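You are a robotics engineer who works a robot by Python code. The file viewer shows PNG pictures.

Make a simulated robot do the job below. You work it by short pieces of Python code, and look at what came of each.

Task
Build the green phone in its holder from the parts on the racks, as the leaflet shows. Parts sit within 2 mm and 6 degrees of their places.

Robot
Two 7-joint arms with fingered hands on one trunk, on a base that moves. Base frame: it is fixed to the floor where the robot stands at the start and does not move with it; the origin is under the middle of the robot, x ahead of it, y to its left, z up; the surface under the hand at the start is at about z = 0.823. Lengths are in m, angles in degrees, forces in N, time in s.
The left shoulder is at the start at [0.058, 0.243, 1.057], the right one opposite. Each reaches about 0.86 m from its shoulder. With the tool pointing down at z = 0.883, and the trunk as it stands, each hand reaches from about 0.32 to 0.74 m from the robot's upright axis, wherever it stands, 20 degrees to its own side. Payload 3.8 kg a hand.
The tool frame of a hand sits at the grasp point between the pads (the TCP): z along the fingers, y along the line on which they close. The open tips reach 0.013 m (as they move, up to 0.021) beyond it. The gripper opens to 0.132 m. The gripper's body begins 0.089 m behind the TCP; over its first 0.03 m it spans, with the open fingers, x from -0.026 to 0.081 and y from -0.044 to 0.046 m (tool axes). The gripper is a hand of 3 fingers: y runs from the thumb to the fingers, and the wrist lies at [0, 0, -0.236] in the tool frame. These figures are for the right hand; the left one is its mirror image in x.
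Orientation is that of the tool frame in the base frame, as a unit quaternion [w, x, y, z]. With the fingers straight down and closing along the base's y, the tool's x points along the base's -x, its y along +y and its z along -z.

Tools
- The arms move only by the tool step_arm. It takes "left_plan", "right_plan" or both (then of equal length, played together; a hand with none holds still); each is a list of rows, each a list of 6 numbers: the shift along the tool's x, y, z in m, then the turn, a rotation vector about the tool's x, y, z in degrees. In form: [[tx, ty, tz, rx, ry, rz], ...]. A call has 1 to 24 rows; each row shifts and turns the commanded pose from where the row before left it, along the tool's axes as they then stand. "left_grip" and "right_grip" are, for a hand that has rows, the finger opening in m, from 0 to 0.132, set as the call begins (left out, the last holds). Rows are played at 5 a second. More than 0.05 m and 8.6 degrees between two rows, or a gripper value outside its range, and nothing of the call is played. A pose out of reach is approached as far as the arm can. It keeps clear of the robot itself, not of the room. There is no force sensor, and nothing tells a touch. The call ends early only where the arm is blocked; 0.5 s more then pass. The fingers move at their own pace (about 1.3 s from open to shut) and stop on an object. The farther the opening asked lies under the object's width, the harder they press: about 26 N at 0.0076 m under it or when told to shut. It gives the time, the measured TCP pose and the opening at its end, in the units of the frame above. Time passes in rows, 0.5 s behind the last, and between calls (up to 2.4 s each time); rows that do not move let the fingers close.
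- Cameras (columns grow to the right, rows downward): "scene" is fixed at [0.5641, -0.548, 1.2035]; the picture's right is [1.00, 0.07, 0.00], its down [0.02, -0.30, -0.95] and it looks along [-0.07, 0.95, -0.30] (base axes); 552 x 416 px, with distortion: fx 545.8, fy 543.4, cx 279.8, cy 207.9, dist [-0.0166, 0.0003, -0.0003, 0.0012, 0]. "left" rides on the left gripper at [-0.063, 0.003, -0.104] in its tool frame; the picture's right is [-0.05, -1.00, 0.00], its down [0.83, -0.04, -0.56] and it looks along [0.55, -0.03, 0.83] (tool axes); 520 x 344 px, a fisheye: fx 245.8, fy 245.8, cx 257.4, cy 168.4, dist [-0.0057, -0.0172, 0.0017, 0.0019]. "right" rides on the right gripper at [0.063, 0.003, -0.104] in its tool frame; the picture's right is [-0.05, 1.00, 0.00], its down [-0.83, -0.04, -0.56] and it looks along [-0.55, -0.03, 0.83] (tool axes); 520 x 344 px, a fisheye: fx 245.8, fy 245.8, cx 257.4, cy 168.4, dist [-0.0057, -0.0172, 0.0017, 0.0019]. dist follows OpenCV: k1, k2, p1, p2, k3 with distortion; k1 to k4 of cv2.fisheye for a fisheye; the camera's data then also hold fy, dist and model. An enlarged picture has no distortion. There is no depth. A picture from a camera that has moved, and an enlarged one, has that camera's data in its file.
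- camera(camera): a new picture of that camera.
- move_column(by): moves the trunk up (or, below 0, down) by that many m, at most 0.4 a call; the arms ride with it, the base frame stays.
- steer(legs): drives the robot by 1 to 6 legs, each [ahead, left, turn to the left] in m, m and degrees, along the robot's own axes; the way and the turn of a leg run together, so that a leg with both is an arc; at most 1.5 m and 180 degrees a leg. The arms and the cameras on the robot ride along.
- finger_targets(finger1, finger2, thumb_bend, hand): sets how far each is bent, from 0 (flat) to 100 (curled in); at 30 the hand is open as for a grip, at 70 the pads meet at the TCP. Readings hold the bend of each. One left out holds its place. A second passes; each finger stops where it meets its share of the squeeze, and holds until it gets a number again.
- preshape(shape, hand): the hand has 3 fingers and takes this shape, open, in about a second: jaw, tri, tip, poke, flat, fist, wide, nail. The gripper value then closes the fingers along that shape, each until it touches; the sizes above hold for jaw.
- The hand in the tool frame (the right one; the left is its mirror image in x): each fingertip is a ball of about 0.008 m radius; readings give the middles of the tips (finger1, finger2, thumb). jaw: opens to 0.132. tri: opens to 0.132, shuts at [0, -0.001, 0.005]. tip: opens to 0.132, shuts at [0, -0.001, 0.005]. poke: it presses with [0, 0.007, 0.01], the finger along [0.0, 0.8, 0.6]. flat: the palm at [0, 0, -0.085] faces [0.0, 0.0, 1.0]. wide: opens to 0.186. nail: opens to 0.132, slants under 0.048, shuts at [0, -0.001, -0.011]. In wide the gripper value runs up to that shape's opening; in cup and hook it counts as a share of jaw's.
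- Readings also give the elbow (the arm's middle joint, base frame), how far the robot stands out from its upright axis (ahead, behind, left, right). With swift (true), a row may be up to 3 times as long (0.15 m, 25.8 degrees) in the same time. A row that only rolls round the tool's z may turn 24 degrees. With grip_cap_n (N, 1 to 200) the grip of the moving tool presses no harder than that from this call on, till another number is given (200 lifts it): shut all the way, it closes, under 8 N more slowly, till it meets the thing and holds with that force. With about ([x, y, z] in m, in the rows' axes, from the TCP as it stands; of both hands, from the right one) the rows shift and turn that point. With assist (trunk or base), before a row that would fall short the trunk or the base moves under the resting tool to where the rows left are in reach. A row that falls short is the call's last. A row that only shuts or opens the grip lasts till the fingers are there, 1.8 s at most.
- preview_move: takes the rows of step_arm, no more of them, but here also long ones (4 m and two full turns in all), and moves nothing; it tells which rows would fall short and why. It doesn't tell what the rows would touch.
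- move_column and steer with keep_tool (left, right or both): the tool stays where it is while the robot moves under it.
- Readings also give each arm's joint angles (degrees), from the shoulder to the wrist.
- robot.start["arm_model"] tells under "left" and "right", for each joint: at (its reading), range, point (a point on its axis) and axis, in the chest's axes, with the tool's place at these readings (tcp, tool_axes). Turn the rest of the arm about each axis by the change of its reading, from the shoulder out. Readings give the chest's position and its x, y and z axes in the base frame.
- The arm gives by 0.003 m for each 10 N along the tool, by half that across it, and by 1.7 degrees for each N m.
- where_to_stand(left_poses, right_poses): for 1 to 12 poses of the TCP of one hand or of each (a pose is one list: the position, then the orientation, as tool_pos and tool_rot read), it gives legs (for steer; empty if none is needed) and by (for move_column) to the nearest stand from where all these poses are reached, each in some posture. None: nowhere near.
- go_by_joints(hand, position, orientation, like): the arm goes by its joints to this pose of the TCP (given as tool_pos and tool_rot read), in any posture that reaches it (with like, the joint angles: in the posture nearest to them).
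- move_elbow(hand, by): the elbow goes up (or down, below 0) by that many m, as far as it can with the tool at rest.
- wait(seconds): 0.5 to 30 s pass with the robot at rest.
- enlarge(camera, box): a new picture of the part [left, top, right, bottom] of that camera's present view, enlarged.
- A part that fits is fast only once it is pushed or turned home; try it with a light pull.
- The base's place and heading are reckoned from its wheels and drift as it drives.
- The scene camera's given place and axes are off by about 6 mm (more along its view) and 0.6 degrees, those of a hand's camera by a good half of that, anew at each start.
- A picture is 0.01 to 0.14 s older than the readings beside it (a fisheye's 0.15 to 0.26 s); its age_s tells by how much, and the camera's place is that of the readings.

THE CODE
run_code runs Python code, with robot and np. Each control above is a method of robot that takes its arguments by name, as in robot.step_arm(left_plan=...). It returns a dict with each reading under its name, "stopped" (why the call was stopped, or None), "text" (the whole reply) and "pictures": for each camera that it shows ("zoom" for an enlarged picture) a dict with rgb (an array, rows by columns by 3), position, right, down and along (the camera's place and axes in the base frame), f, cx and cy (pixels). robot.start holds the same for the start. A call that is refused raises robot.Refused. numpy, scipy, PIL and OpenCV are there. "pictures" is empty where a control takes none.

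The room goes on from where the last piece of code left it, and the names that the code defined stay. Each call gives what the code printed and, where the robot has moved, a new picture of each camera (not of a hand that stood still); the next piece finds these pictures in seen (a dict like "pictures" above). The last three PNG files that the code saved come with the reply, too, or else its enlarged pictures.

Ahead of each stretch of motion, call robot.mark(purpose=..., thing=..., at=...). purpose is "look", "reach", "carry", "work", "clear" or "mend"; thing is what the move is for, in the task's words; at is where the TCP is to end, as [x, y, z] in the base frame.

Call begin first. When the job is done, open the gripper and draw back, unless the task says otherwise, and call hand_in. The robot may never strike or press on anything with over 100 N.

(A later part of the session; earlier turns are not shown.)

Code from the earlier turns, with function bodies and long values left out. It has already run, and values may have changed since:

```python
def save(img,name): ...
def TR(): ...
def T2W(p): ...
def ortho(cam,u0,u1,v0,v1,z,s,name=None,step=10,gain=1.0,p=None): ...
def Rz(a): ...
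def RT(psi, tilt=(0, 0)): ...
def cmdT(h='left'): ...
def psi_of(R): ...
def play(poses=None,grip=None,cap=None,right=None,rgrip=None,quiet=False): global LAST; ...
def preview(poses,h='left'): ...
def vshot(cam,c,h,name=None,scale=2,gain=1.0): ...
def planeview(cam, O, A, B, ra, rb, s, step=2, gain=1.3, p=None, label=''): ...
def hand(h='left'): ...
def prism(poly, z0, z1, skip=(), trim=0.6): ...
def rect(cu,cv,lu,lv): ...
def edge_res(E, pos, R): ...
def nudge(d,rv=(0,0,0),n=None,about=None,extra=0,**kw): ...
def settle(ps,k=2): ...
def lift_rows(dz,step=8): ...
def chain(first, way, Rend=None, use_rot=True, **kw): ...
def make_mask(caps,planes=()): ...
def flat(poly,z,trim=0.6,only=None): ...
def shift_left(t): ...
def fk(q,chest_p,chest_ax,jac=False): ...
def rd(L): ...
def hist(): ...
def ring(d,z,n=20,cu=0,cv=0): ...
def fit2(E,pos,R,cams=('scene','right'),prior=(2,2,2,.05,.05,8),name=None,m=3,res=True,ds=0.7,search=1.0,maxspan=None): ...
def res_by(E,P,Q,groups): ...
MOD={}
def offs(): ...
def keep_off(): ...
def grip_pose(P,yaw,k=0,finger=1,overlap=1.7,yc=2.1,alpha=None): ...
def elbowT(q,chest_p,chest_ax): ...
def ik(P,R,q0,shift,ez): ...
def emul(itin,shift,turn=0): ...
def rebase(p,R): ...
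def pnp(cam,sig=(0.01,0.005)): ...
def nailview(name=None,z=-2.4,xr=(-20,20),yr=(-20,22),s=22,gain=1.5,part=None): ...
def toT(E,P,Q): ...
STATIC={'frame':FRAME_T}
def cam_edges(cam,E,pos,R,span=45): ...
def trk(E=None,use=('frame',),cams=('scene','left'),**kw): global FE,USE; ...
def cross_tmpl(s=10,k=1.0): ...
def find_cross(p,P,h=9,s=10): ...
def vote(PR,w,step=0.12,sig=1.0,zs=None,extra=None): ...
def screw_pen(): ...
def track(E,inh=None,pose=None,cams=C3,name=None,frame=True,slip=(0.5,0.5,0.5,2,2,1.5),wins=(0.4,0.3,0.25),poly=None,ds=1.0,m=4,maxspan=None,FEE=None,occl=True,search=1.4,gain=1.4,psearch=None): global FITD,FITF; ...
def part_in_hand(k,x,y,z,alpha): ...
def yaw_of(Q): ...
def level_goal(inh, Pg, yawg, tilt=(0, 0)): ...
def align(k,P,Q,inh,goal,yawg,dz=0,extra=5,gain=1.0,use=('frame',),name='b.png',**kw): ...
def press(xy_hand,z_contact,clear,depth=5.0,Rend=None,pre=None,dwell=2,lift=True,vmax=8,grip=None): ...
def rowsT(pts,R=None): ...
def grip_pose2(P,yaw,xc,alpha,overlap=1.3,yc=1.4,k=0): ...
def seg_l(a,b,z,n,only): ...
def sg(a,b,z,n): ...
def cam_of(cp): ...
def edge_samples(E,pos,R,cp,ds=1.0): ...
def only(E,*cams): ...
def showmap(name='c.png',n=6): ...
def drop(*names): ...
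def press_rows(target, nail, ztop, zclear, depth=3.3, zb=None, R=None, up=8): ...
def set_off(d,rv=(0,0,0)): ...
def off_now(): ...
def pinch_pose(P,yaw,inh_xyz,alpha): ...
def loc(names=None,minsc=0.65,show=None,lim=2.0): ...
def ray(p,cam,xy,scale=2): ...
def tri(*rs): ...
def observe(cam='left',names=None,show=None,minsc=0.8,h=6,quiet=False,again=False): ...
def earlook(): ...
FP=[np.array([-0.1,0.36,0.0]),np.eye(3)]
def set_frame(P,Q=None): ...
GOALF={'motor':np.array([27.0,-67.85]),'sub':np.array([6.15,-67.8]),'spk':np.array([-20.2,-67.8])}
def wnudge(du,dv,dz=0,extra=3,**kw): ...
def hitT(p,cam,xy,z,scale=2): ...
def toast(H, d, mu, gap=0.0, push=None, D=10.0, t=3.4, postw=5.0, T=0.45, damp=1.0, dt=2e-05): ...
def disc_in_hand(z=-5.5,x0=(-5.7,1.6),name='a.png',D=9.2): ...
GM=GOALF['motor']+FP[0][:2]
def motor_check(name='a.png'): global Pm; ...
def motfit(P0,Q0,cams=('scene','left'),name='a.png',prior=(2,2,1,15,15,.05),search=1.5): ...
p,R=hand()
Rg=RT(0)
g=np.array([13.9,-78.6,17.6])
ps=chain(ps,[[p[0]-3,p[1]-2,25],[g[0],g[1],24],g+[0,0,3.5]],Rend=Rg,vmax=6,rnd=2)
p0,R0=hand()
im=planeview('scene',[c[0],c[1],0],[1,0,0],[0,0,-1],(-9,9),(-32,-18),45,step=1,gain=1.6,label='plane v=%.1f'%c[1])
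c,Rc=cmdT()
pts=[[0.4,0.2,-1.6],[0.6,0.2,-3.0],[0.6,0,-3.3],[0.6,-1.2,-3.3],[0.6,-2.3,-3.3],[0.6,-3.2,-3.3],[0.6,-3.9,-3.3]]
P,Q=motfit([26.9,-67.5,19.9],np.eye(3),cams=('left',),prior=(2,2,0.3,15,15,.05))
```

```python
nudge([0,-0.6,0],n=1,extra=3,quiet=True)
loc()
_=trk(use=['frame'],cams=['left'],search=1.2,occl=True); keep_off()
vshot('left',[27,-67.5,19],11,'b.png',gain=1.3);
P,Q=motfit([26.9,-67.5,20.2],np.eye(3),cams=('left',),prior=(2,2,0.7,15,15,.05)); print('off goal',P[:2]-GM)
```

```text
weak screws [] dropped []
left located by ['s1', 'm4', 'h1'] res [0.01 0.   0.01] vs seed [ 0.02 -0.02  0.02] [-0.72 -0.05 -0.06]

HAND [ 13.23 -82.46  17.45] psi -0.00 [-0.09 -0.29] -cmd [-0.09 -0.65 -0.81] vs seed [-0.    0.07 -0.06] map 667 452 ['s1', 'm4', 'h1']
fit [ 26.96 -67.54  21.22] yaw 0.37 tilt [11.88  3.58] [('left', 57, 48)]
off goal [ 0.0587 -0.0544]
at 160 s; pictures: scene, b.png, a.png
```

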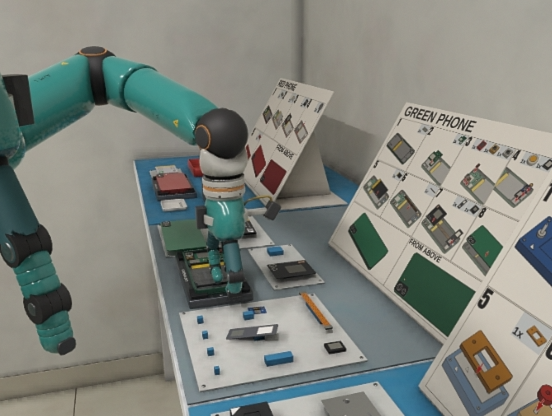

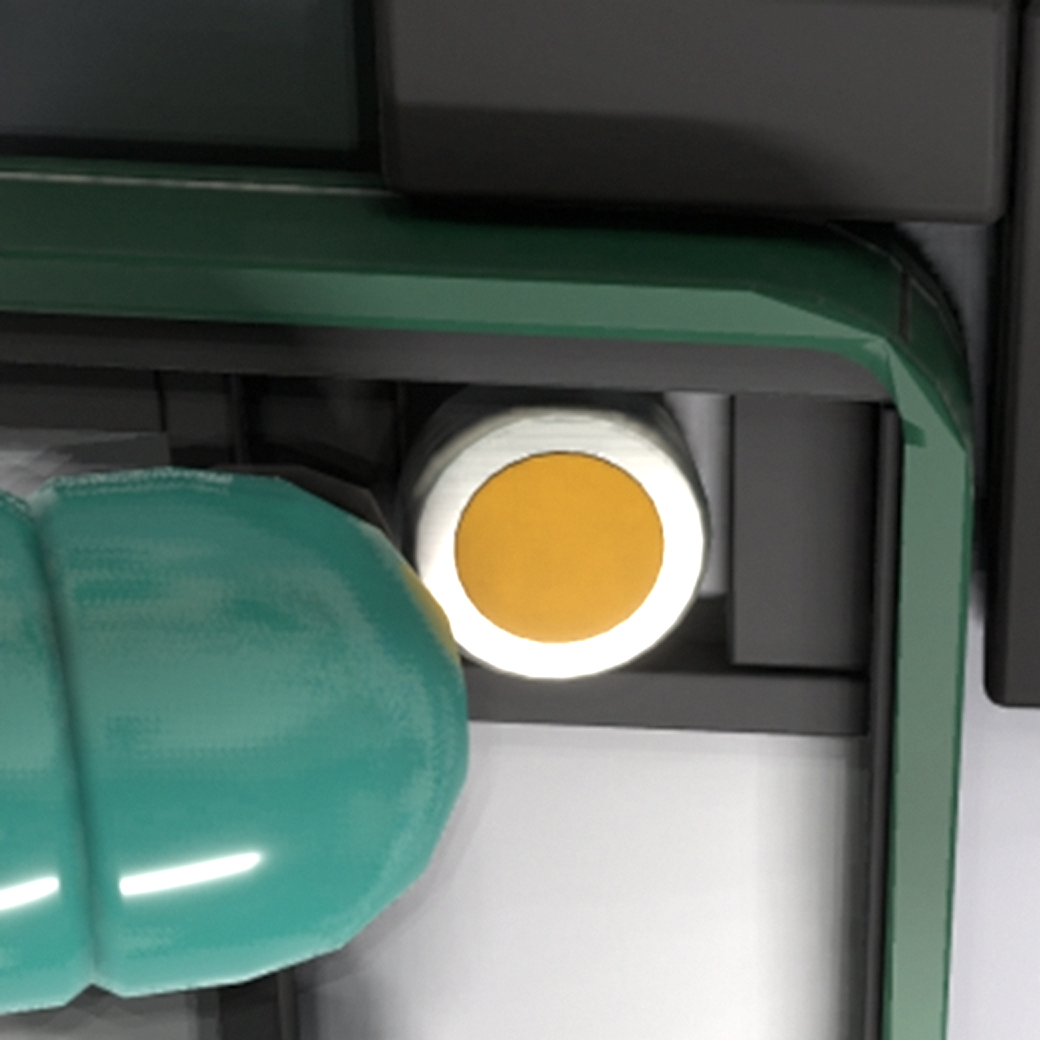

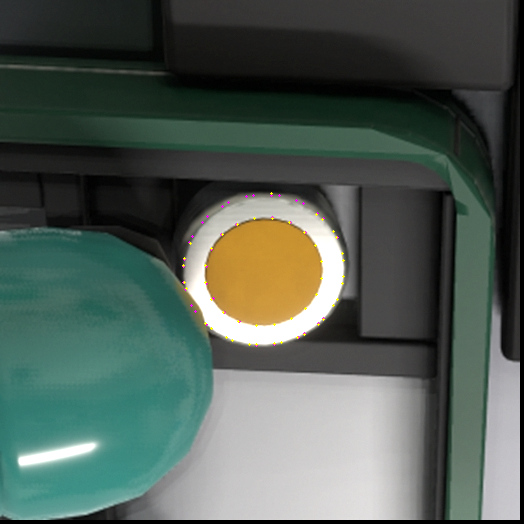

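```python
nudge([0,-0.4,0.5],n=1,extra=3,quiet=True)
loc()
_=trk(use=['frame'],cams=['left'],search=1.2,occl=True); keep_off()
vshot('left',[27,-67.5,19],11,'b.png',gain=1.3);
P,Q=motfit([26.9,-67.5,20.2],np.eye(3),cams=('left',),prior=(2,2,0.7,15,15,.05)); print('off goal',P[:2]-GM)
```

```text
weak screws [] dropped []
left located by ['s1', 'm4', 'h1'] res [0. 0. 0.] vs seed [-0.02 -0.02 -0.01] [ 0.86 -0.04 -0.29]

HAND [ 13.45 -83.68  18.06] psi -0.02 [-0.09 -0.3 ] -cmd [ 0.13 -1.47 -0.7 ] vs seed [-0.04  0.06 -0.1 ] map 675 455 ['s1', 'm4', 'h1']
fit [ 28.09 -67.85  22.26] yaw 0.00 tilt [0.02 1.38] [('left', 56, 53)]
off goal [ 1.1941 -0.3585]
at 161 s; pictures: scene, b.png, a.png
```

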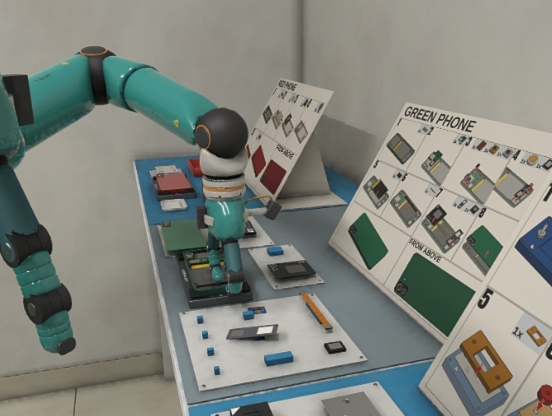

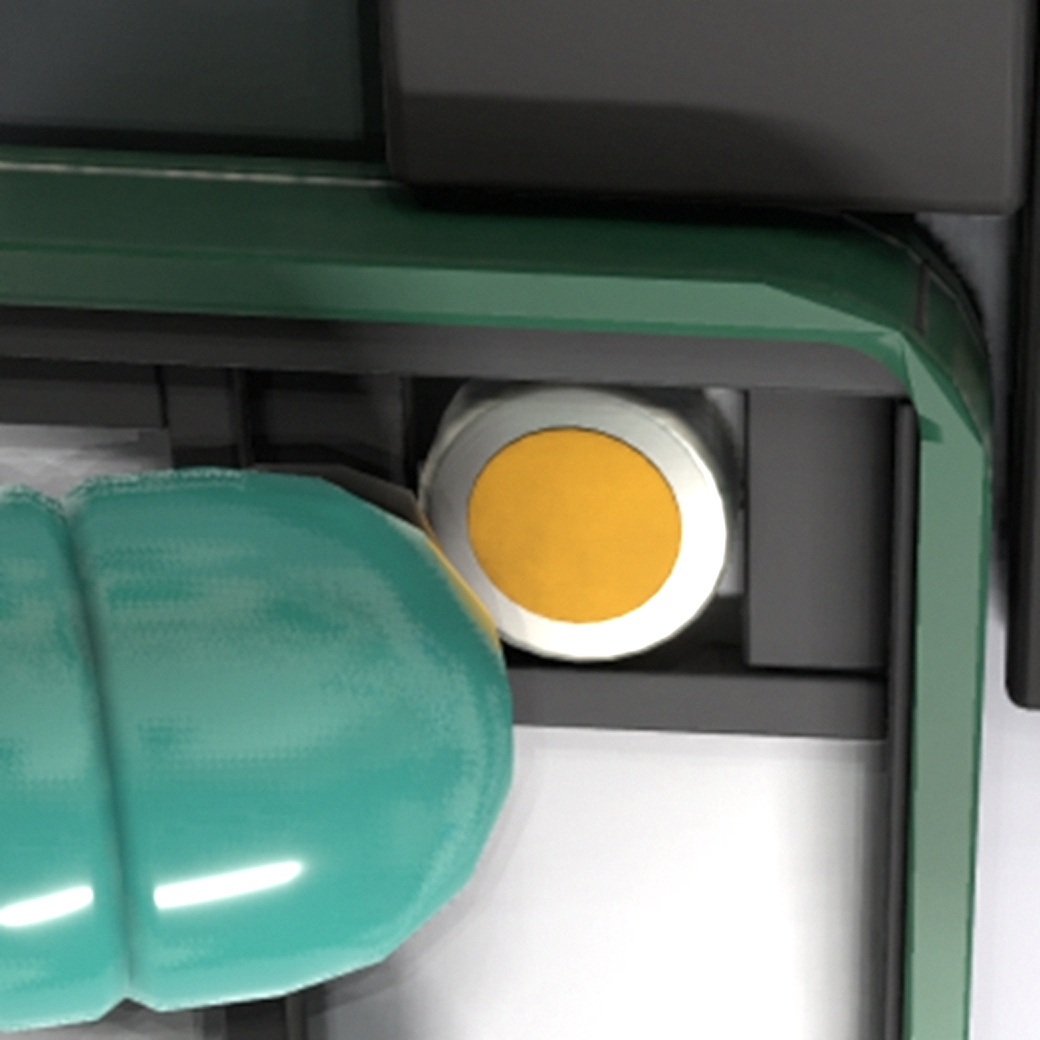

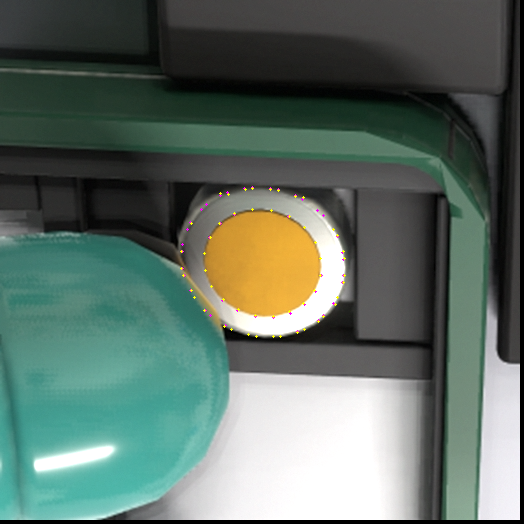

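```python
p,R=hand()
rows,g=press_rows([26.4,-67.5],(-11.6,21.3),19.9,18.6,depth=2.6,zb=-2.5,up=0)
print(g,len(rows))
robot.mark(purpose='work',thing='round motor',at=T2W([g[0],g[1],17.4]).tolist())
play(rows); loc()
_=trk(use=['frame'],cams=['left'],search=1.2,occl=True)
print(hand()[0]-cmdT()[0])
vshot('left',[27,-67.5,19],14,'b.png',gain=1.3);
vshot('scene',[20,-67.5,19],20,'a.png',gain=1.3);
```

```text
[ 14.7918 -88.7955  -0.0278] 8
left t 162.3 meas [ 11.49 -89.49  17.89] psi 0.04 tilt [-0.29 -0.3 ] | cmd [ 14.66 -87.33  15.5 ] psi 0.01 | w 0.03 stopped None
   tips [[-12.1, 22.3, -11.8], [12.4, 22.8, -11.2], [-0.1, -24.6, -12.4]] bend [66.0, 66.0, 50.0] q [-38.5, 109.4, 60.7, 123.7, -80.6, 74.8, -27.5]
weak screws [] dropped []
left located by ['s1', 'h1'] res [0.01 0.02] vs seed [ 0.   -0.07  0.11] [-0.57  0.49 -0.28]
  vote hand [ 0.24 -0.    0.24] 0.27
HAND [ 14.71 -88.36  15.56] psi 0.05 [-0.1  -0.29] -cmd [ 0.05 -1.03  0.06] vs seed [0.2  0.   0.25] map 566 373 ['s1', 'h1']
[ 0.0474 -1.0342  0.0611]
at 165 s; pictures: scene, left, b.png, a.png
```

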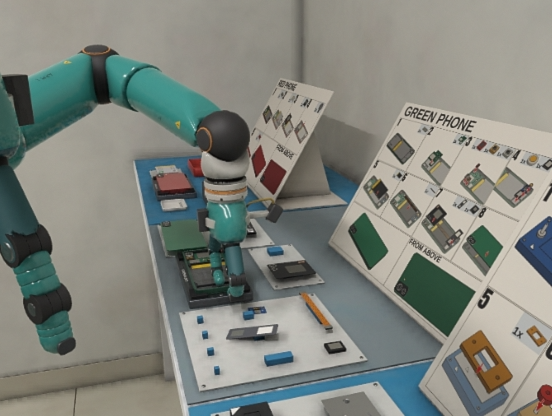

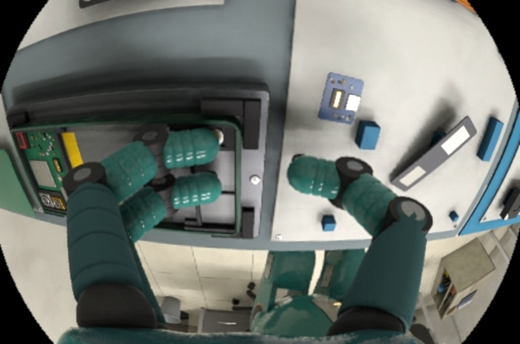

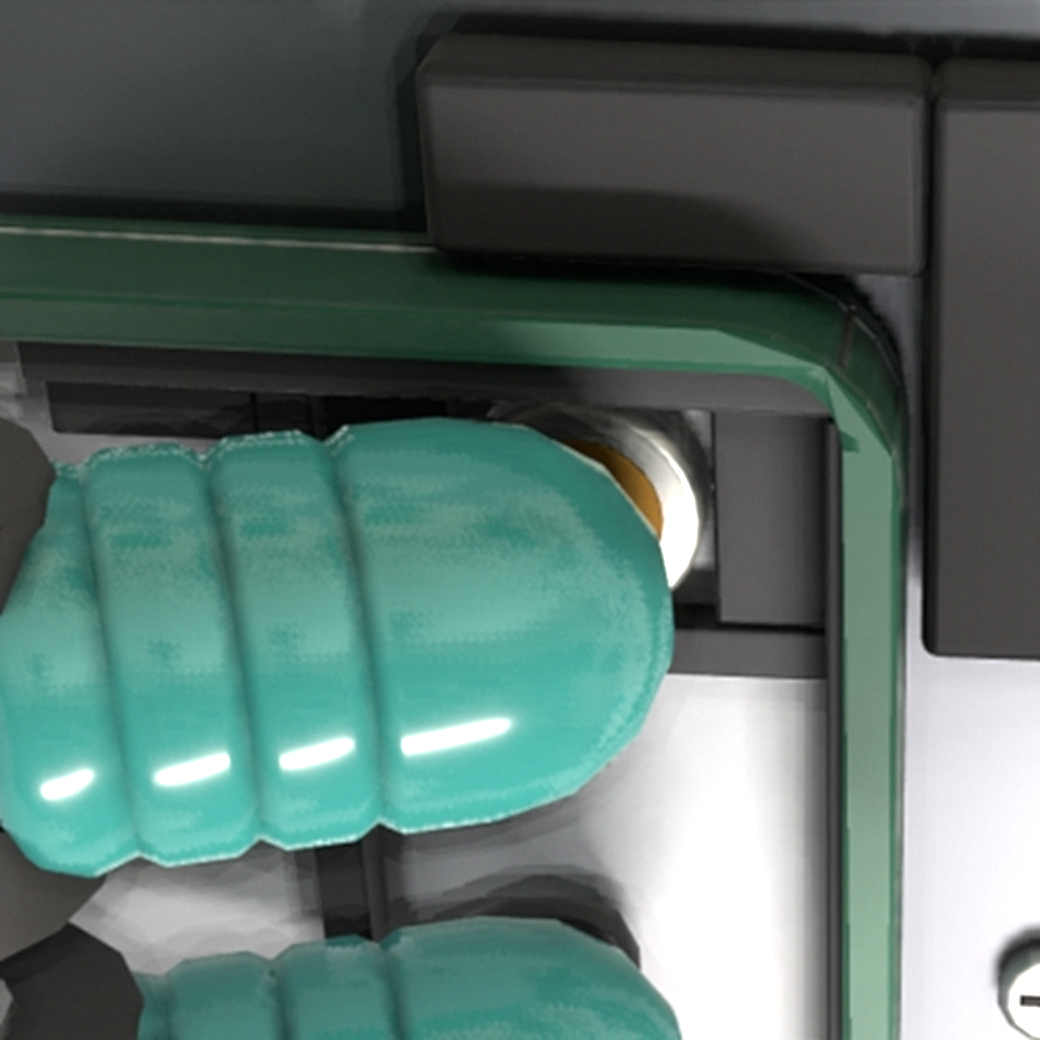

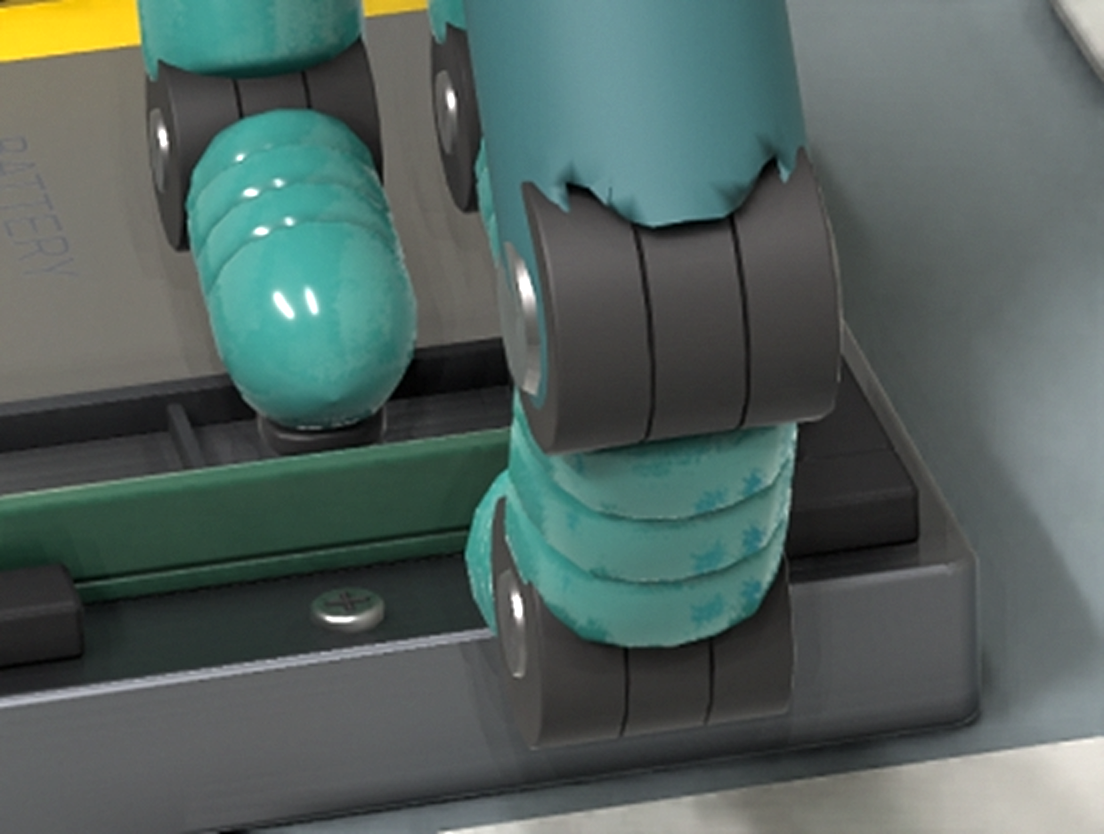

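```python
Ps=np.array([113.57,-257.62,7.3]); ys=-1.2
c,Rc=cmdT(); p,R=hand()
Rg=RT(-90+ys); g=Ps-Rg@np.array([0.35,1.7,0]); g[2]=7.0; print(g)
set_off([-0.6,-1.3,0.6],off_now()[1])
pre=[(c+[0,0,-1.2],Rc),(c+[0,0,-1.2],Rc),(c+[0,0,2],Rc),(c+[0,0,9],Rc)]
ps=chain(pre,[[p[0]+2,p[1]-4,36],[g[0]-6,g[1]+8,32],[g[0],g[1],18],g],Rend=Rg,vmax=26,rot_span=(0.05,0.92))
print(len(ps)); print(preview(ps))
ortho('scene',60,260,-380,-200,3,4,'a.png',step=20);
```

```text
[ 111.863  -257.9343    7.    ]
18
every row is in reach
left fingertips at the last pose, as now bent (base frame): [[0.613, 0.046, 0.842], [0.605, 0.069, 0.841], [0.564, 0.042, 0.843]]
at 165 s; pictures: scene, a.png
```

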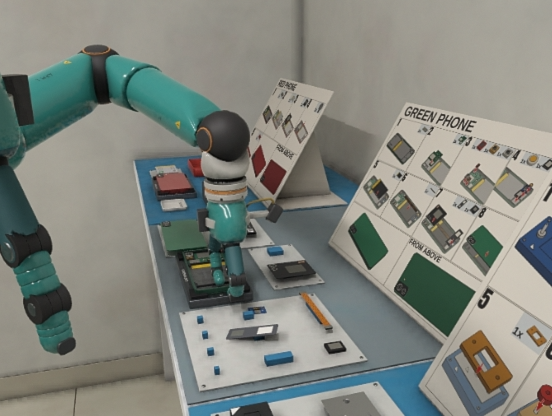

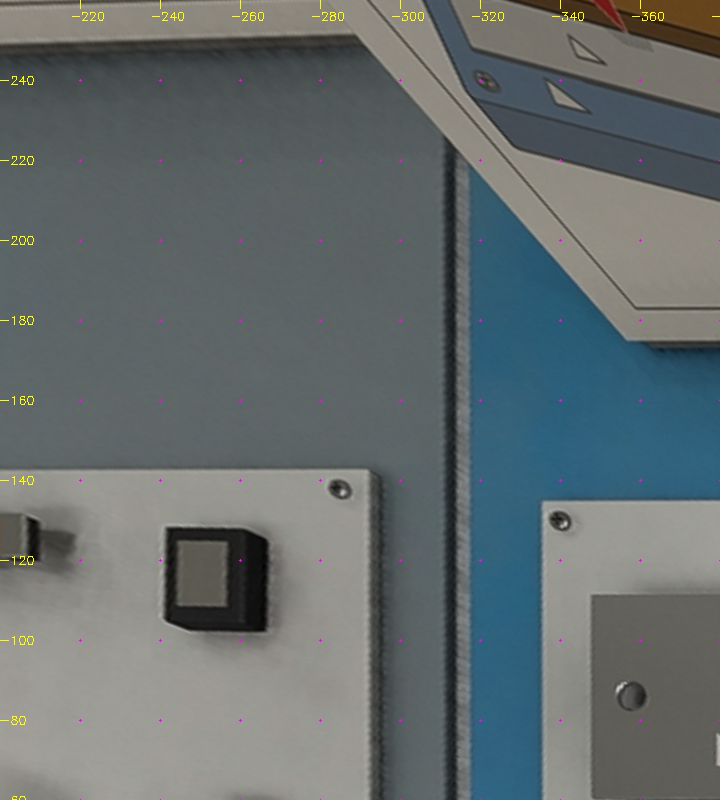

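```python
play(ps[:2],quiet=True) if False else None
robot.mark(purpose='reach',thing='black speaker',at=T2W([g[0],g[1],1.5]).tolist())
play(settle(ps,3),grip=24,cap=200)
loc()
print(len(MOD['spk']),[(e['a'].round(1),e['b'].round(1),e['z0'],e['z1']) for e in MOD['spk']])
```

```text
left t 168.8 meas [ 109.92 -260.5     7.59] psi -91.31 tilt [-0.38  0.16] | cmd [ 112.46 -256.63    6.4 ] psi -91.30 | w 0.0221 stopped None
   tips [[-12.1, 20.4, -10.4], [11.8, 19.7, -10.7], [-0.1, -21.5, -12.4]] bend [68.0, 68.0, 51.0] q [-46.7, 146.4, 67.2, 92.1, -68.5, 68.5, -117.5]
weak screws [] dropped []
left located by ['s2', 's3'] res [0.   0.01] vs seed [-0.   -0.01 -0.15] [ 2.1  -0.28  0.59]
8 [(array([11.8, -8.2]), array([11.8,  8.2]), -4.3, 0), (array([10.3,  9.8]), array([-10.3,   9.8]), -4.3, 0), (array([-11.8,   8.2]), array([-11.8,  -8.2]), -4.3, 0), (array([-10.3,  -9.8]), array([10.3, -9.8]), -4.3, 0), (array([ 8.2, -5.4]), array([8.2, 5.4]), 0.05, 0.05), (array([7.6, 6. ]), array([-7.6,  6. ]), 0.05, 0.05), (array([-8.2,  5.4]), array([-8.2, -5.4]), 0.05, 0.05), (array([-7.6, -6. ]), array([ 7.6, -6. ]), 0.05, 0.05)]
at 169 s; pictures: scene, left, 2929_zoom.png, 2930_zoom.png
```

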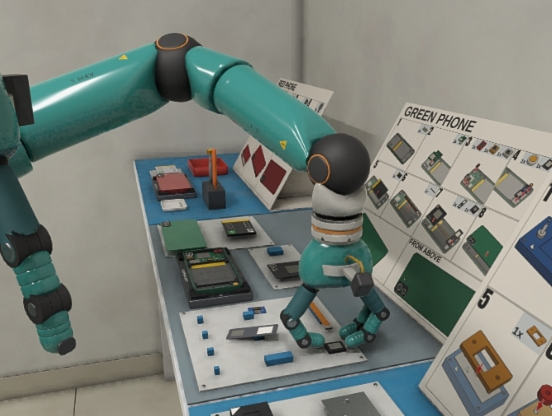

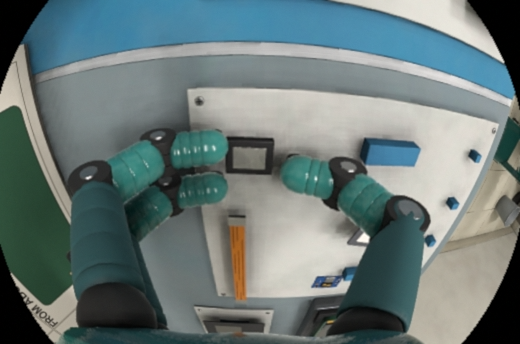

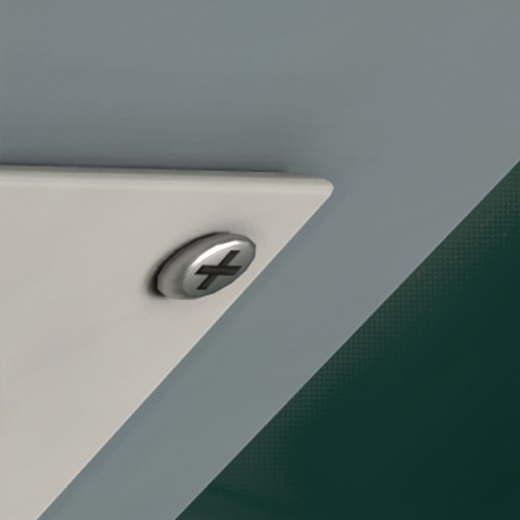

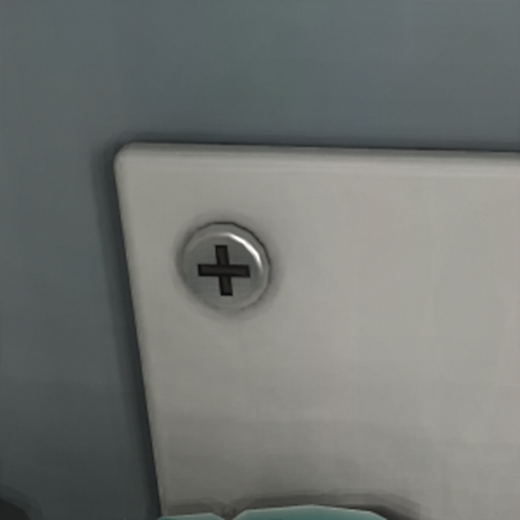

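```python
_=trk(use=['lpost'],cams=['left'],search=0.8,occl=True); keep_off()
P,Q,pics=fit2(MOD['spk'],Ps,Rz(ys),cams=('scene','left'),prior=(2,2,1,.05,.05,3),search=1.0)
edge_res(MOD['spk'],P,Q)
Ps,ys=P.copy(),yaw_of(Q); p,R=hand(); print('in hand',(R.T@(Ps-p)).round(2),'yaw rel',ys-psi_of(R)-90)
nailview('a.png',z=float((R.T@(Ps-p))[2]),xr=(-20,20),yr=(-20,24),s=22,part=(P,Q,rect(0,0,23.6,19.6)))
Pmo,Qmo=motfit([26.9,-67.5,19.9],np.eye(3),cams=('scene',),prior=(2,2,0.05,15,15,.05),name='b.png',search=0.8)
ortho('left',105,135,-228,-105,13.6,9,'c.png',step=5,gain=1.2);
```

```text
vote hand [-0.08  0.04  0.16] 0.62
HAND [ 109.65 -257.99    6.69] psi -91.36 [ 0.04 -0.03] -cmd [-2.82 -1.35  0.29] vs seed [-0.09 -0.07  0.33] map 73 70 ['s2', 's3']
fit [ 113.74 -257.46    7.36] yaw -1.50 tilt [-0.    0.04] [('scene', 141, 101), ('left', 159, 92)]
0 [11.8 -8.2] [11.8  8.2] {'scene': (-0.28, 15), 'left': (-0.15, 17)}
1 [10.3  9.8] [-10.3   9.8] {'scene': (-0.42, 6), 'left': (-0.14, 29)}
2 [-11.8   8.2] [-11.8  -8.2] {'scene': (-0.05, 22), 'left': (-0.03, 23)}
3 [-10.3  -9.8] [10.3 -9.8] {'scene': (0.06, 26), 'left': (0.25, 18)}
4 [ 8.2 -5.4] [8.2 5.4] {'scene': (-0.05, 15), 'left': (-0.14, 15)}
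5 [7.6 6. ] [-7.6  6. ] {'scene': (0.09, 21), 'left': (0.08, 21)}
6 [-8.2  5.4] [-8.2 -5.4] {'scene': (-0.22, 15), 'left': (-0.11, 15)}
7 [-7.6 -6. ] [ 7.6 -6. ] {'scene': (-0.07, 21), 'left': (-0.04, 21)}
in hand [ 0.63  4.08 -0.67] yaw rel -0.14234007379434388
fit [ 26.68 -68.14  19.94] yaw -0.01 tilt [ 0.93 -0.84] [('scene', 20, 20)]
at 169 s; pictures: a.png, b.png, c.png
```

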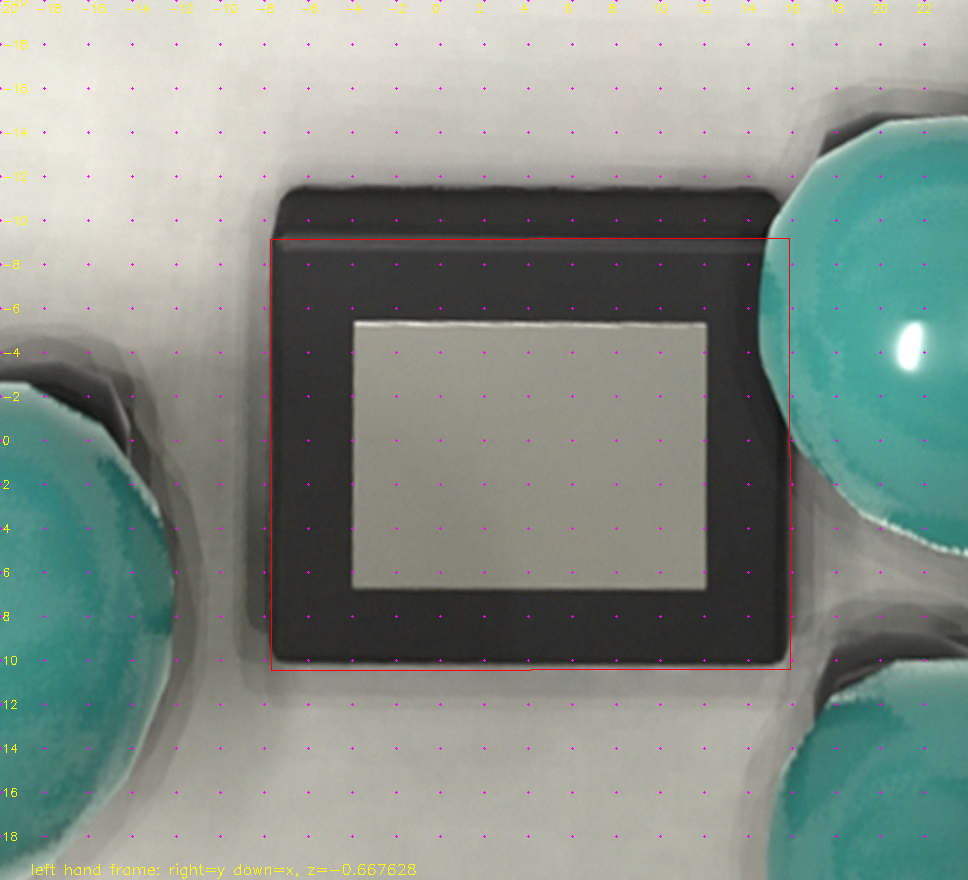

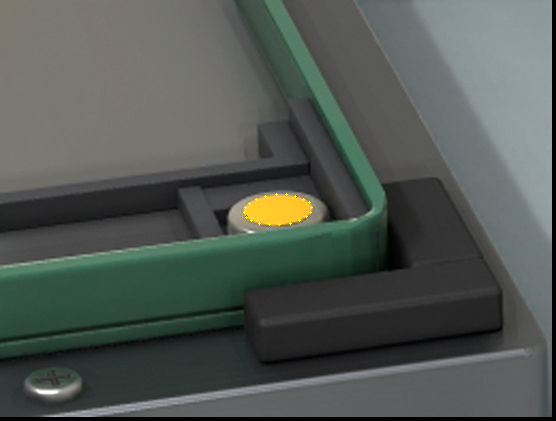

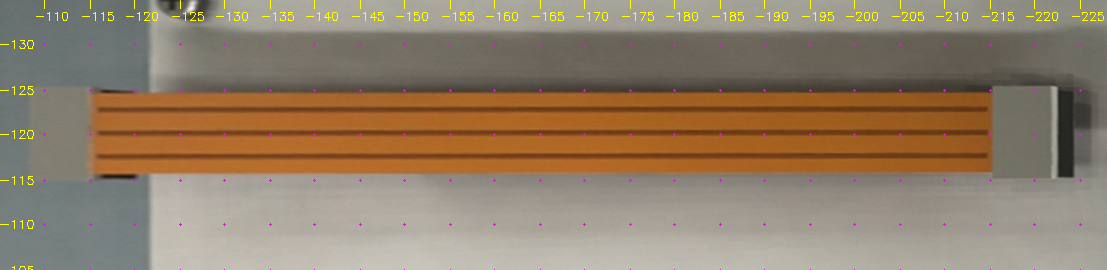

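```python
STATIC['motor']=toT(ring(6.75,0.0),np.array([26.9,-67.6,19.9]),np.eye(3))
p,R=hand(); g=Ps-R@np.array([0.35,1.6,-5.7]); print(g-p)
d,rv=off_now(); set_off(d+[0.6,0,0.3],rv)
ps=rowsT([[g[0],g[1],p[2]-0.8],[g[0],g[1],p[2]-3],[g[0],g[1],g[2]]])
play(settle(ps,3))
loc()
_=trk(use=['lpost'],cams=['left'],search=0.8,occl=True); keep_off()
P,Q,pics=fit2(MOD['spk'],Ps,Rz(ys),cams=('scene','left'),prior=(2,2,0.1,.05,.05,3),search=1.0)
p,R=hand(); print('in hand',(R.T@(P-p)).round(2),'yaw rel',yaw_of(Q)-psi_of(R)-90)
nailview('a.png',z=float((R.T@(P-p))[2]),xr=(-20,20),yr=(-20,24),s=22,part=(P,Q,rect(0,0,23.4,19.4)))
vshot('scene',Ps,24,'b.png',gain=1.3);
```

```text
[ 2.4908  0.2226 -5.0311]
left t 170.1 meas [ 111.04 -258.36    2.69] psi -91.31 tilt [-0.38  0.16] | cmd [ 114.36 -256.41    1.06] psi -91.30 | w 0.0221 stopped None
   tips [[-12.1, 20.4, -10.4], [11.8, 19.7, -10.7], [-0.1, -21.5, -12.4]] bend [68.0, 68.0, 51.0] q [-47.3, 146.7, 66.9, 91.7, -68.6, 67.9, -117.8]
weak screws [] dropped []
left located by ['s2', 's3'] res [0. 0.] vs seed [ 0.02 -0.02  0.07] [0.47 0.36 0.44]
  vote hand [-0.08  0.16 -0.2 ] 0.62
HAND [ 111.59 -257.21    1.58] psi -91.30 [ 0.07 -0.07] -cmd [-2.77 -0.8   0.51] vs seed [-0.02 -0.01  0.08] map 73 71 ['s2', 's3']
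fit [ 113.78 -257.23    6.82] yaw -1.15 tilt [ 0.04 -0.01] [('scene', 107, 65), ('left', 165, 118)]
in hand [ 0.04  2.2  -5.24] yaw rel 0.14807290490588798
at 170 s; pictures: scene, left, a.png, b.png
```

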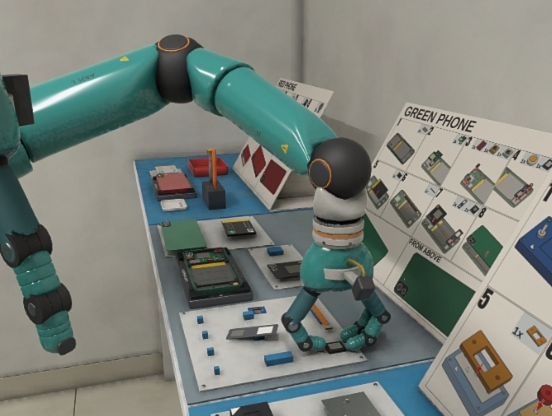

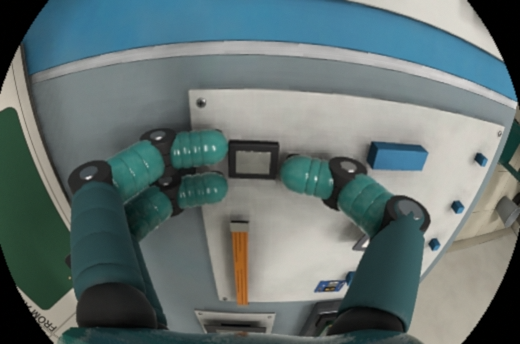

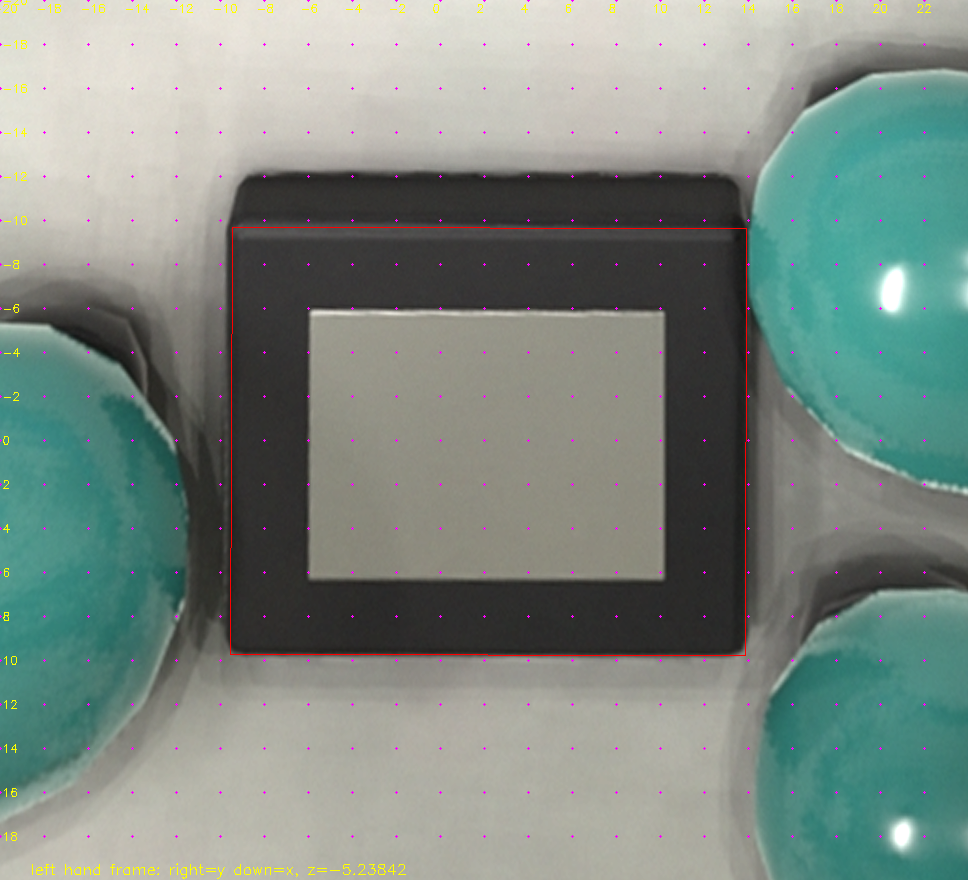

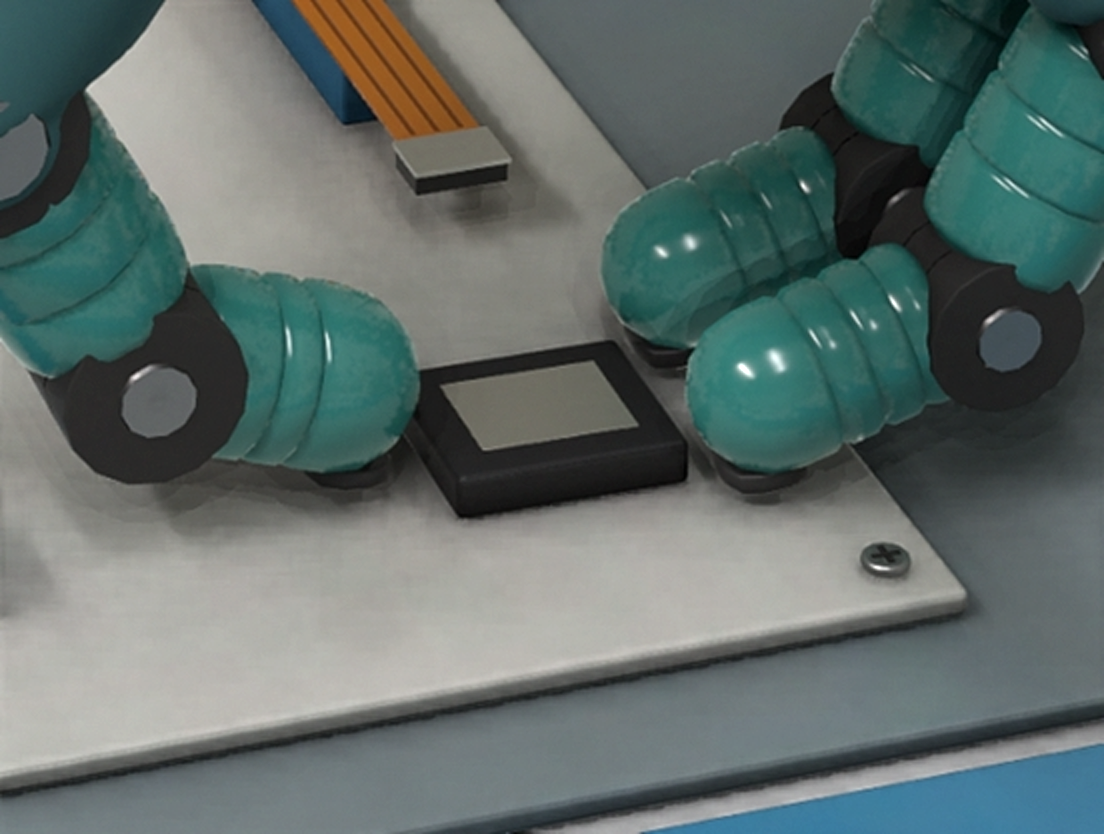

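```python
c,Rc=cmdT()
play([(c,Rc)]*3,grip=0,cap=3)
del STATIC['spk']
MOD['spkt']=flat(rect(0,0,16.2,12.1),0.12,trim=0.6)+prism(rect(0,0,23.4,19.4),-4.3,-0.2,trim=1.5)
loc()
P,Q,inh,pics=trk(MOD['spkt'],pose=(Ps-[0.5,0,0.1],Rz(ys)),use=['lpost'],cams=['scene','left'],slip=(1,1,.4,3,3,3),search=1.2,name='b.png'); keep_off()
p,R=hand()
nailview('a.png',z=float((R.T@(P-p))[2]),xr=(-20,20),yr=(-20,24),s=22,part=(P,Q,rect(0,0,23.4,19.4)));
```

```text
left t 171.3 meas [ 111.2  -258.53    3.19] psi -91.31 tilt [-0.38  0.16] | cmd [ 114.36 -256.41    1.06] psi -91.30 | w 0.0175 stopped None
   tips [[-11.8, 17.1, -10.7], [11.5, 17.3, -10.7], [0.1, -18.1, -12.1]] bend [70.0, 70.0, 54.0] q [-47.2, 146.6, 66.9, 91.7, -68.6, 67.9, -117.8]
weak screws [] dropped []
left located by ['s2', 's3'] res [0. 0.] vs seed [ 0.   -0.02  0.01] [-0.14  0.11 -0.37]
  vote hand [-0. -0. -0.] 0.62  vote part [-0.    0.12  0.12] 0.35
PART [ 113.27 -257.47    7.63] yaw -1.51 tilt [0.18 1.98] [('scene', 95, 87), ('left', 85, 76)] slip [ 0.03 -0.02  0.37  0.18  1.98 -0.01] in hand [-0.11  1.61 -5.62]
HAND [ 111.67 -257.32    2.  ] psi -91.29 [ 0.07 -0.08] -cmd [-2.69 -0.91  0.94] vs seed [-0.03 -0.    0.05] map 73 70 ['s2', 's3']
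at 171 s; pictures: scene, left, b.png, a.png
```

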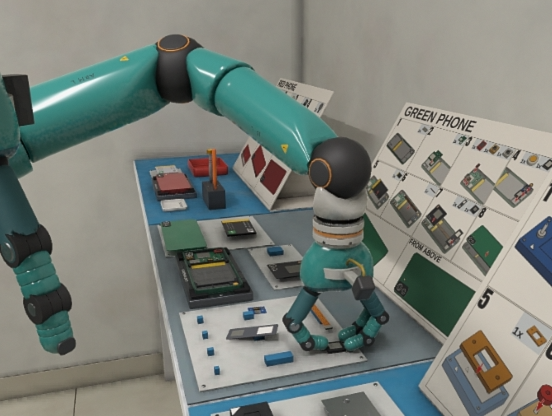

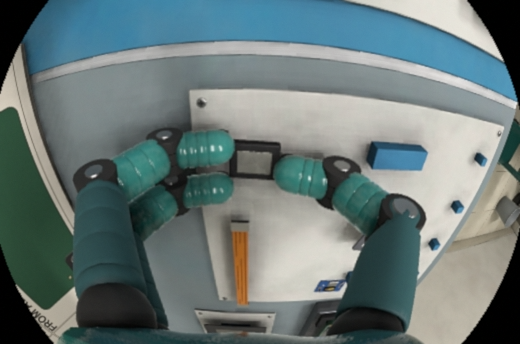

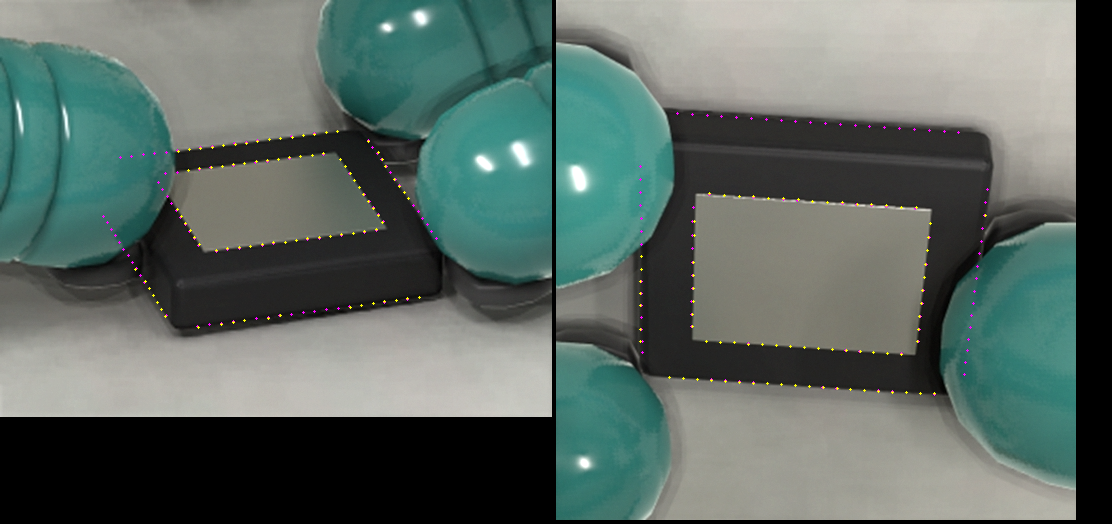

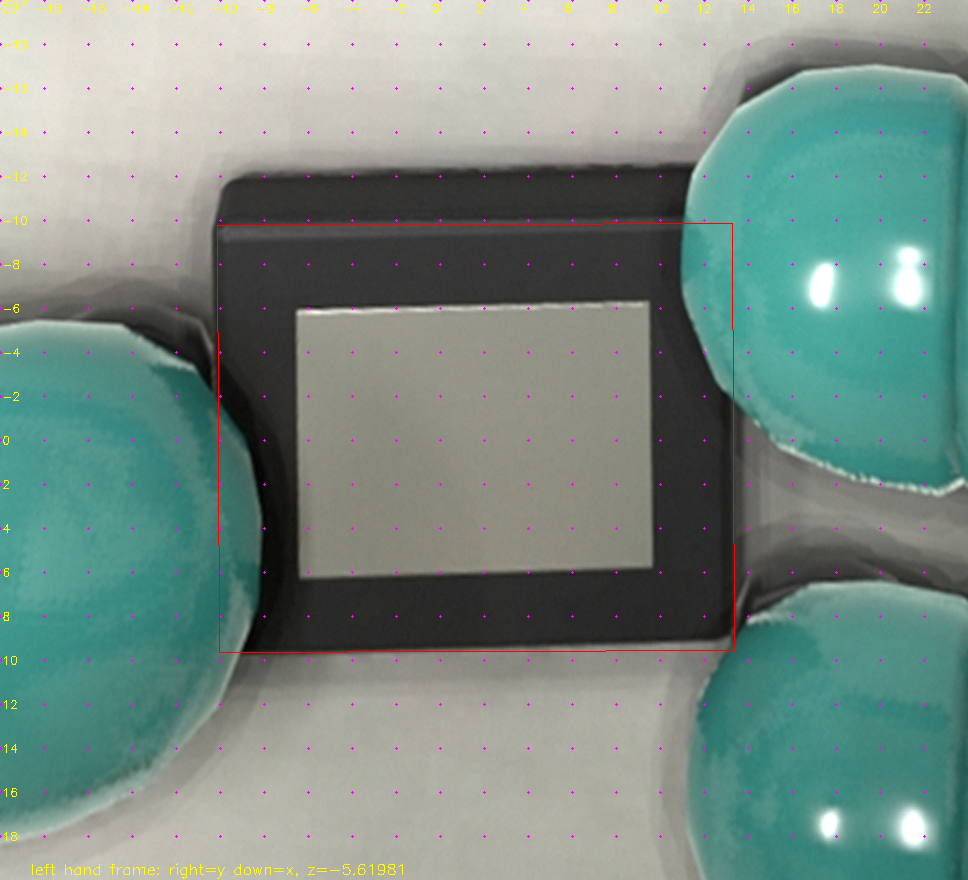

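```python
GS=GOALF['spk']+FP[0][:2]
g,Rg=level_goal(inh,np.r_[GS,28.8],0.0); print(g,psi_of(Rg))
p,R=hand()
robot.mark(purpose='carry',thing='black speaker',at=T2W(g-[0,0,2]).tolist())
ps=lift_rows(10,step=7)
set_off([0.2,-1.0,-0.6],off_now()[1])
ps=chain(ps,[[p[0]-3,p[1]+3,31],[g[0]+8,g[1]-10,33],g],Rend=Rg,vmax=28)
txt=preview(ps); print(len(ps),txt)
if txt.startswith('every'):
    play(settle(ps,4)); loc()
    P,Q,inh,pics=trk(MOD['spkt'],inh=inh,use=['frame'],cams=['scene','left'],slip=(.6,.6,.5,3,3,3),search=1.3,name='b.png'); keep_off()
    print('off goal',(P[:2]-GS).round(2)); showmap('c.png')
```

```text
[-21.9131 -67.339   23.1802] -89.77947328355691
14 every row is in reach
left fingertips at the last pose, as now bent (base frame): [[0.414, 0.176, 0.858], [0.405, 0.198, 0.857], [0.377, 0.174, 0.859]]
left t 175.0 meas [-25.96 -68.08  25.99] psi -89.82 tilt [-0.54  0.18] | cmd [-22.11 -66.34  23.78] psi -89.79 | w 0.0173 stopped None
   tips [[-11.8, 17.1, -10.7], [11.5, 17.3, -10.7], [-0.1, -17.5, -10.8]] bend [70.0, 71.0, 54.0] q [-38.5, 100.9, 63.5, 131.0, -81.7, 79.4, -117.0]
weak screws [] dropped []
left located by ['s1', 's4', 'm1', 'm2', 'h1'] res [0.01 0.06 0.05 0.02 0.03] vs seed [-0.46  0.05 -0.09] [2.99 2.15 0.79]
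  vote part [-0.22  0.02 -0.34] 0.31
PART [-23.45 -66.03  28.34] yaw -0.01 tilt [ 2.13 -1.28] [('scene', 97, 87), ('left', 102, 78)] slip [-0.26  0.04 -0.46  2.64 -3.34  0.09] in hand [-0.06  1.36 -5.16]
HAND [-24.81 -66.02  23.18] psi -89.88 [-0.58 -0.01] -cmd [-2.69  0.32 -0.6 ] vs seed [ 0.06  0.09 -0.03] map 648 406 ['s1', 's4', 'm1', 'm2', 'h1']
off goal [-3.15  1.41]
[-20. -64.  22.] 38 med -0.11 mad 0.11
[-36. -15.  23.] 27 med -0.22 mad 0.22
[-22.  25.  20.] 138 med -0.06 mad 0.08
[-24.  67.  21.] 174 med 0.04 mad 0.12
[  7. -55.  20.] 1 med 0.09 mad 0.09
[20. 28. 19.] 123 med -0.07 mad 0.09
[25. 67. 21.] 147 med 0.03 mad 0.11
at 175 s; pictures: scene, left, b.png, c.png
```

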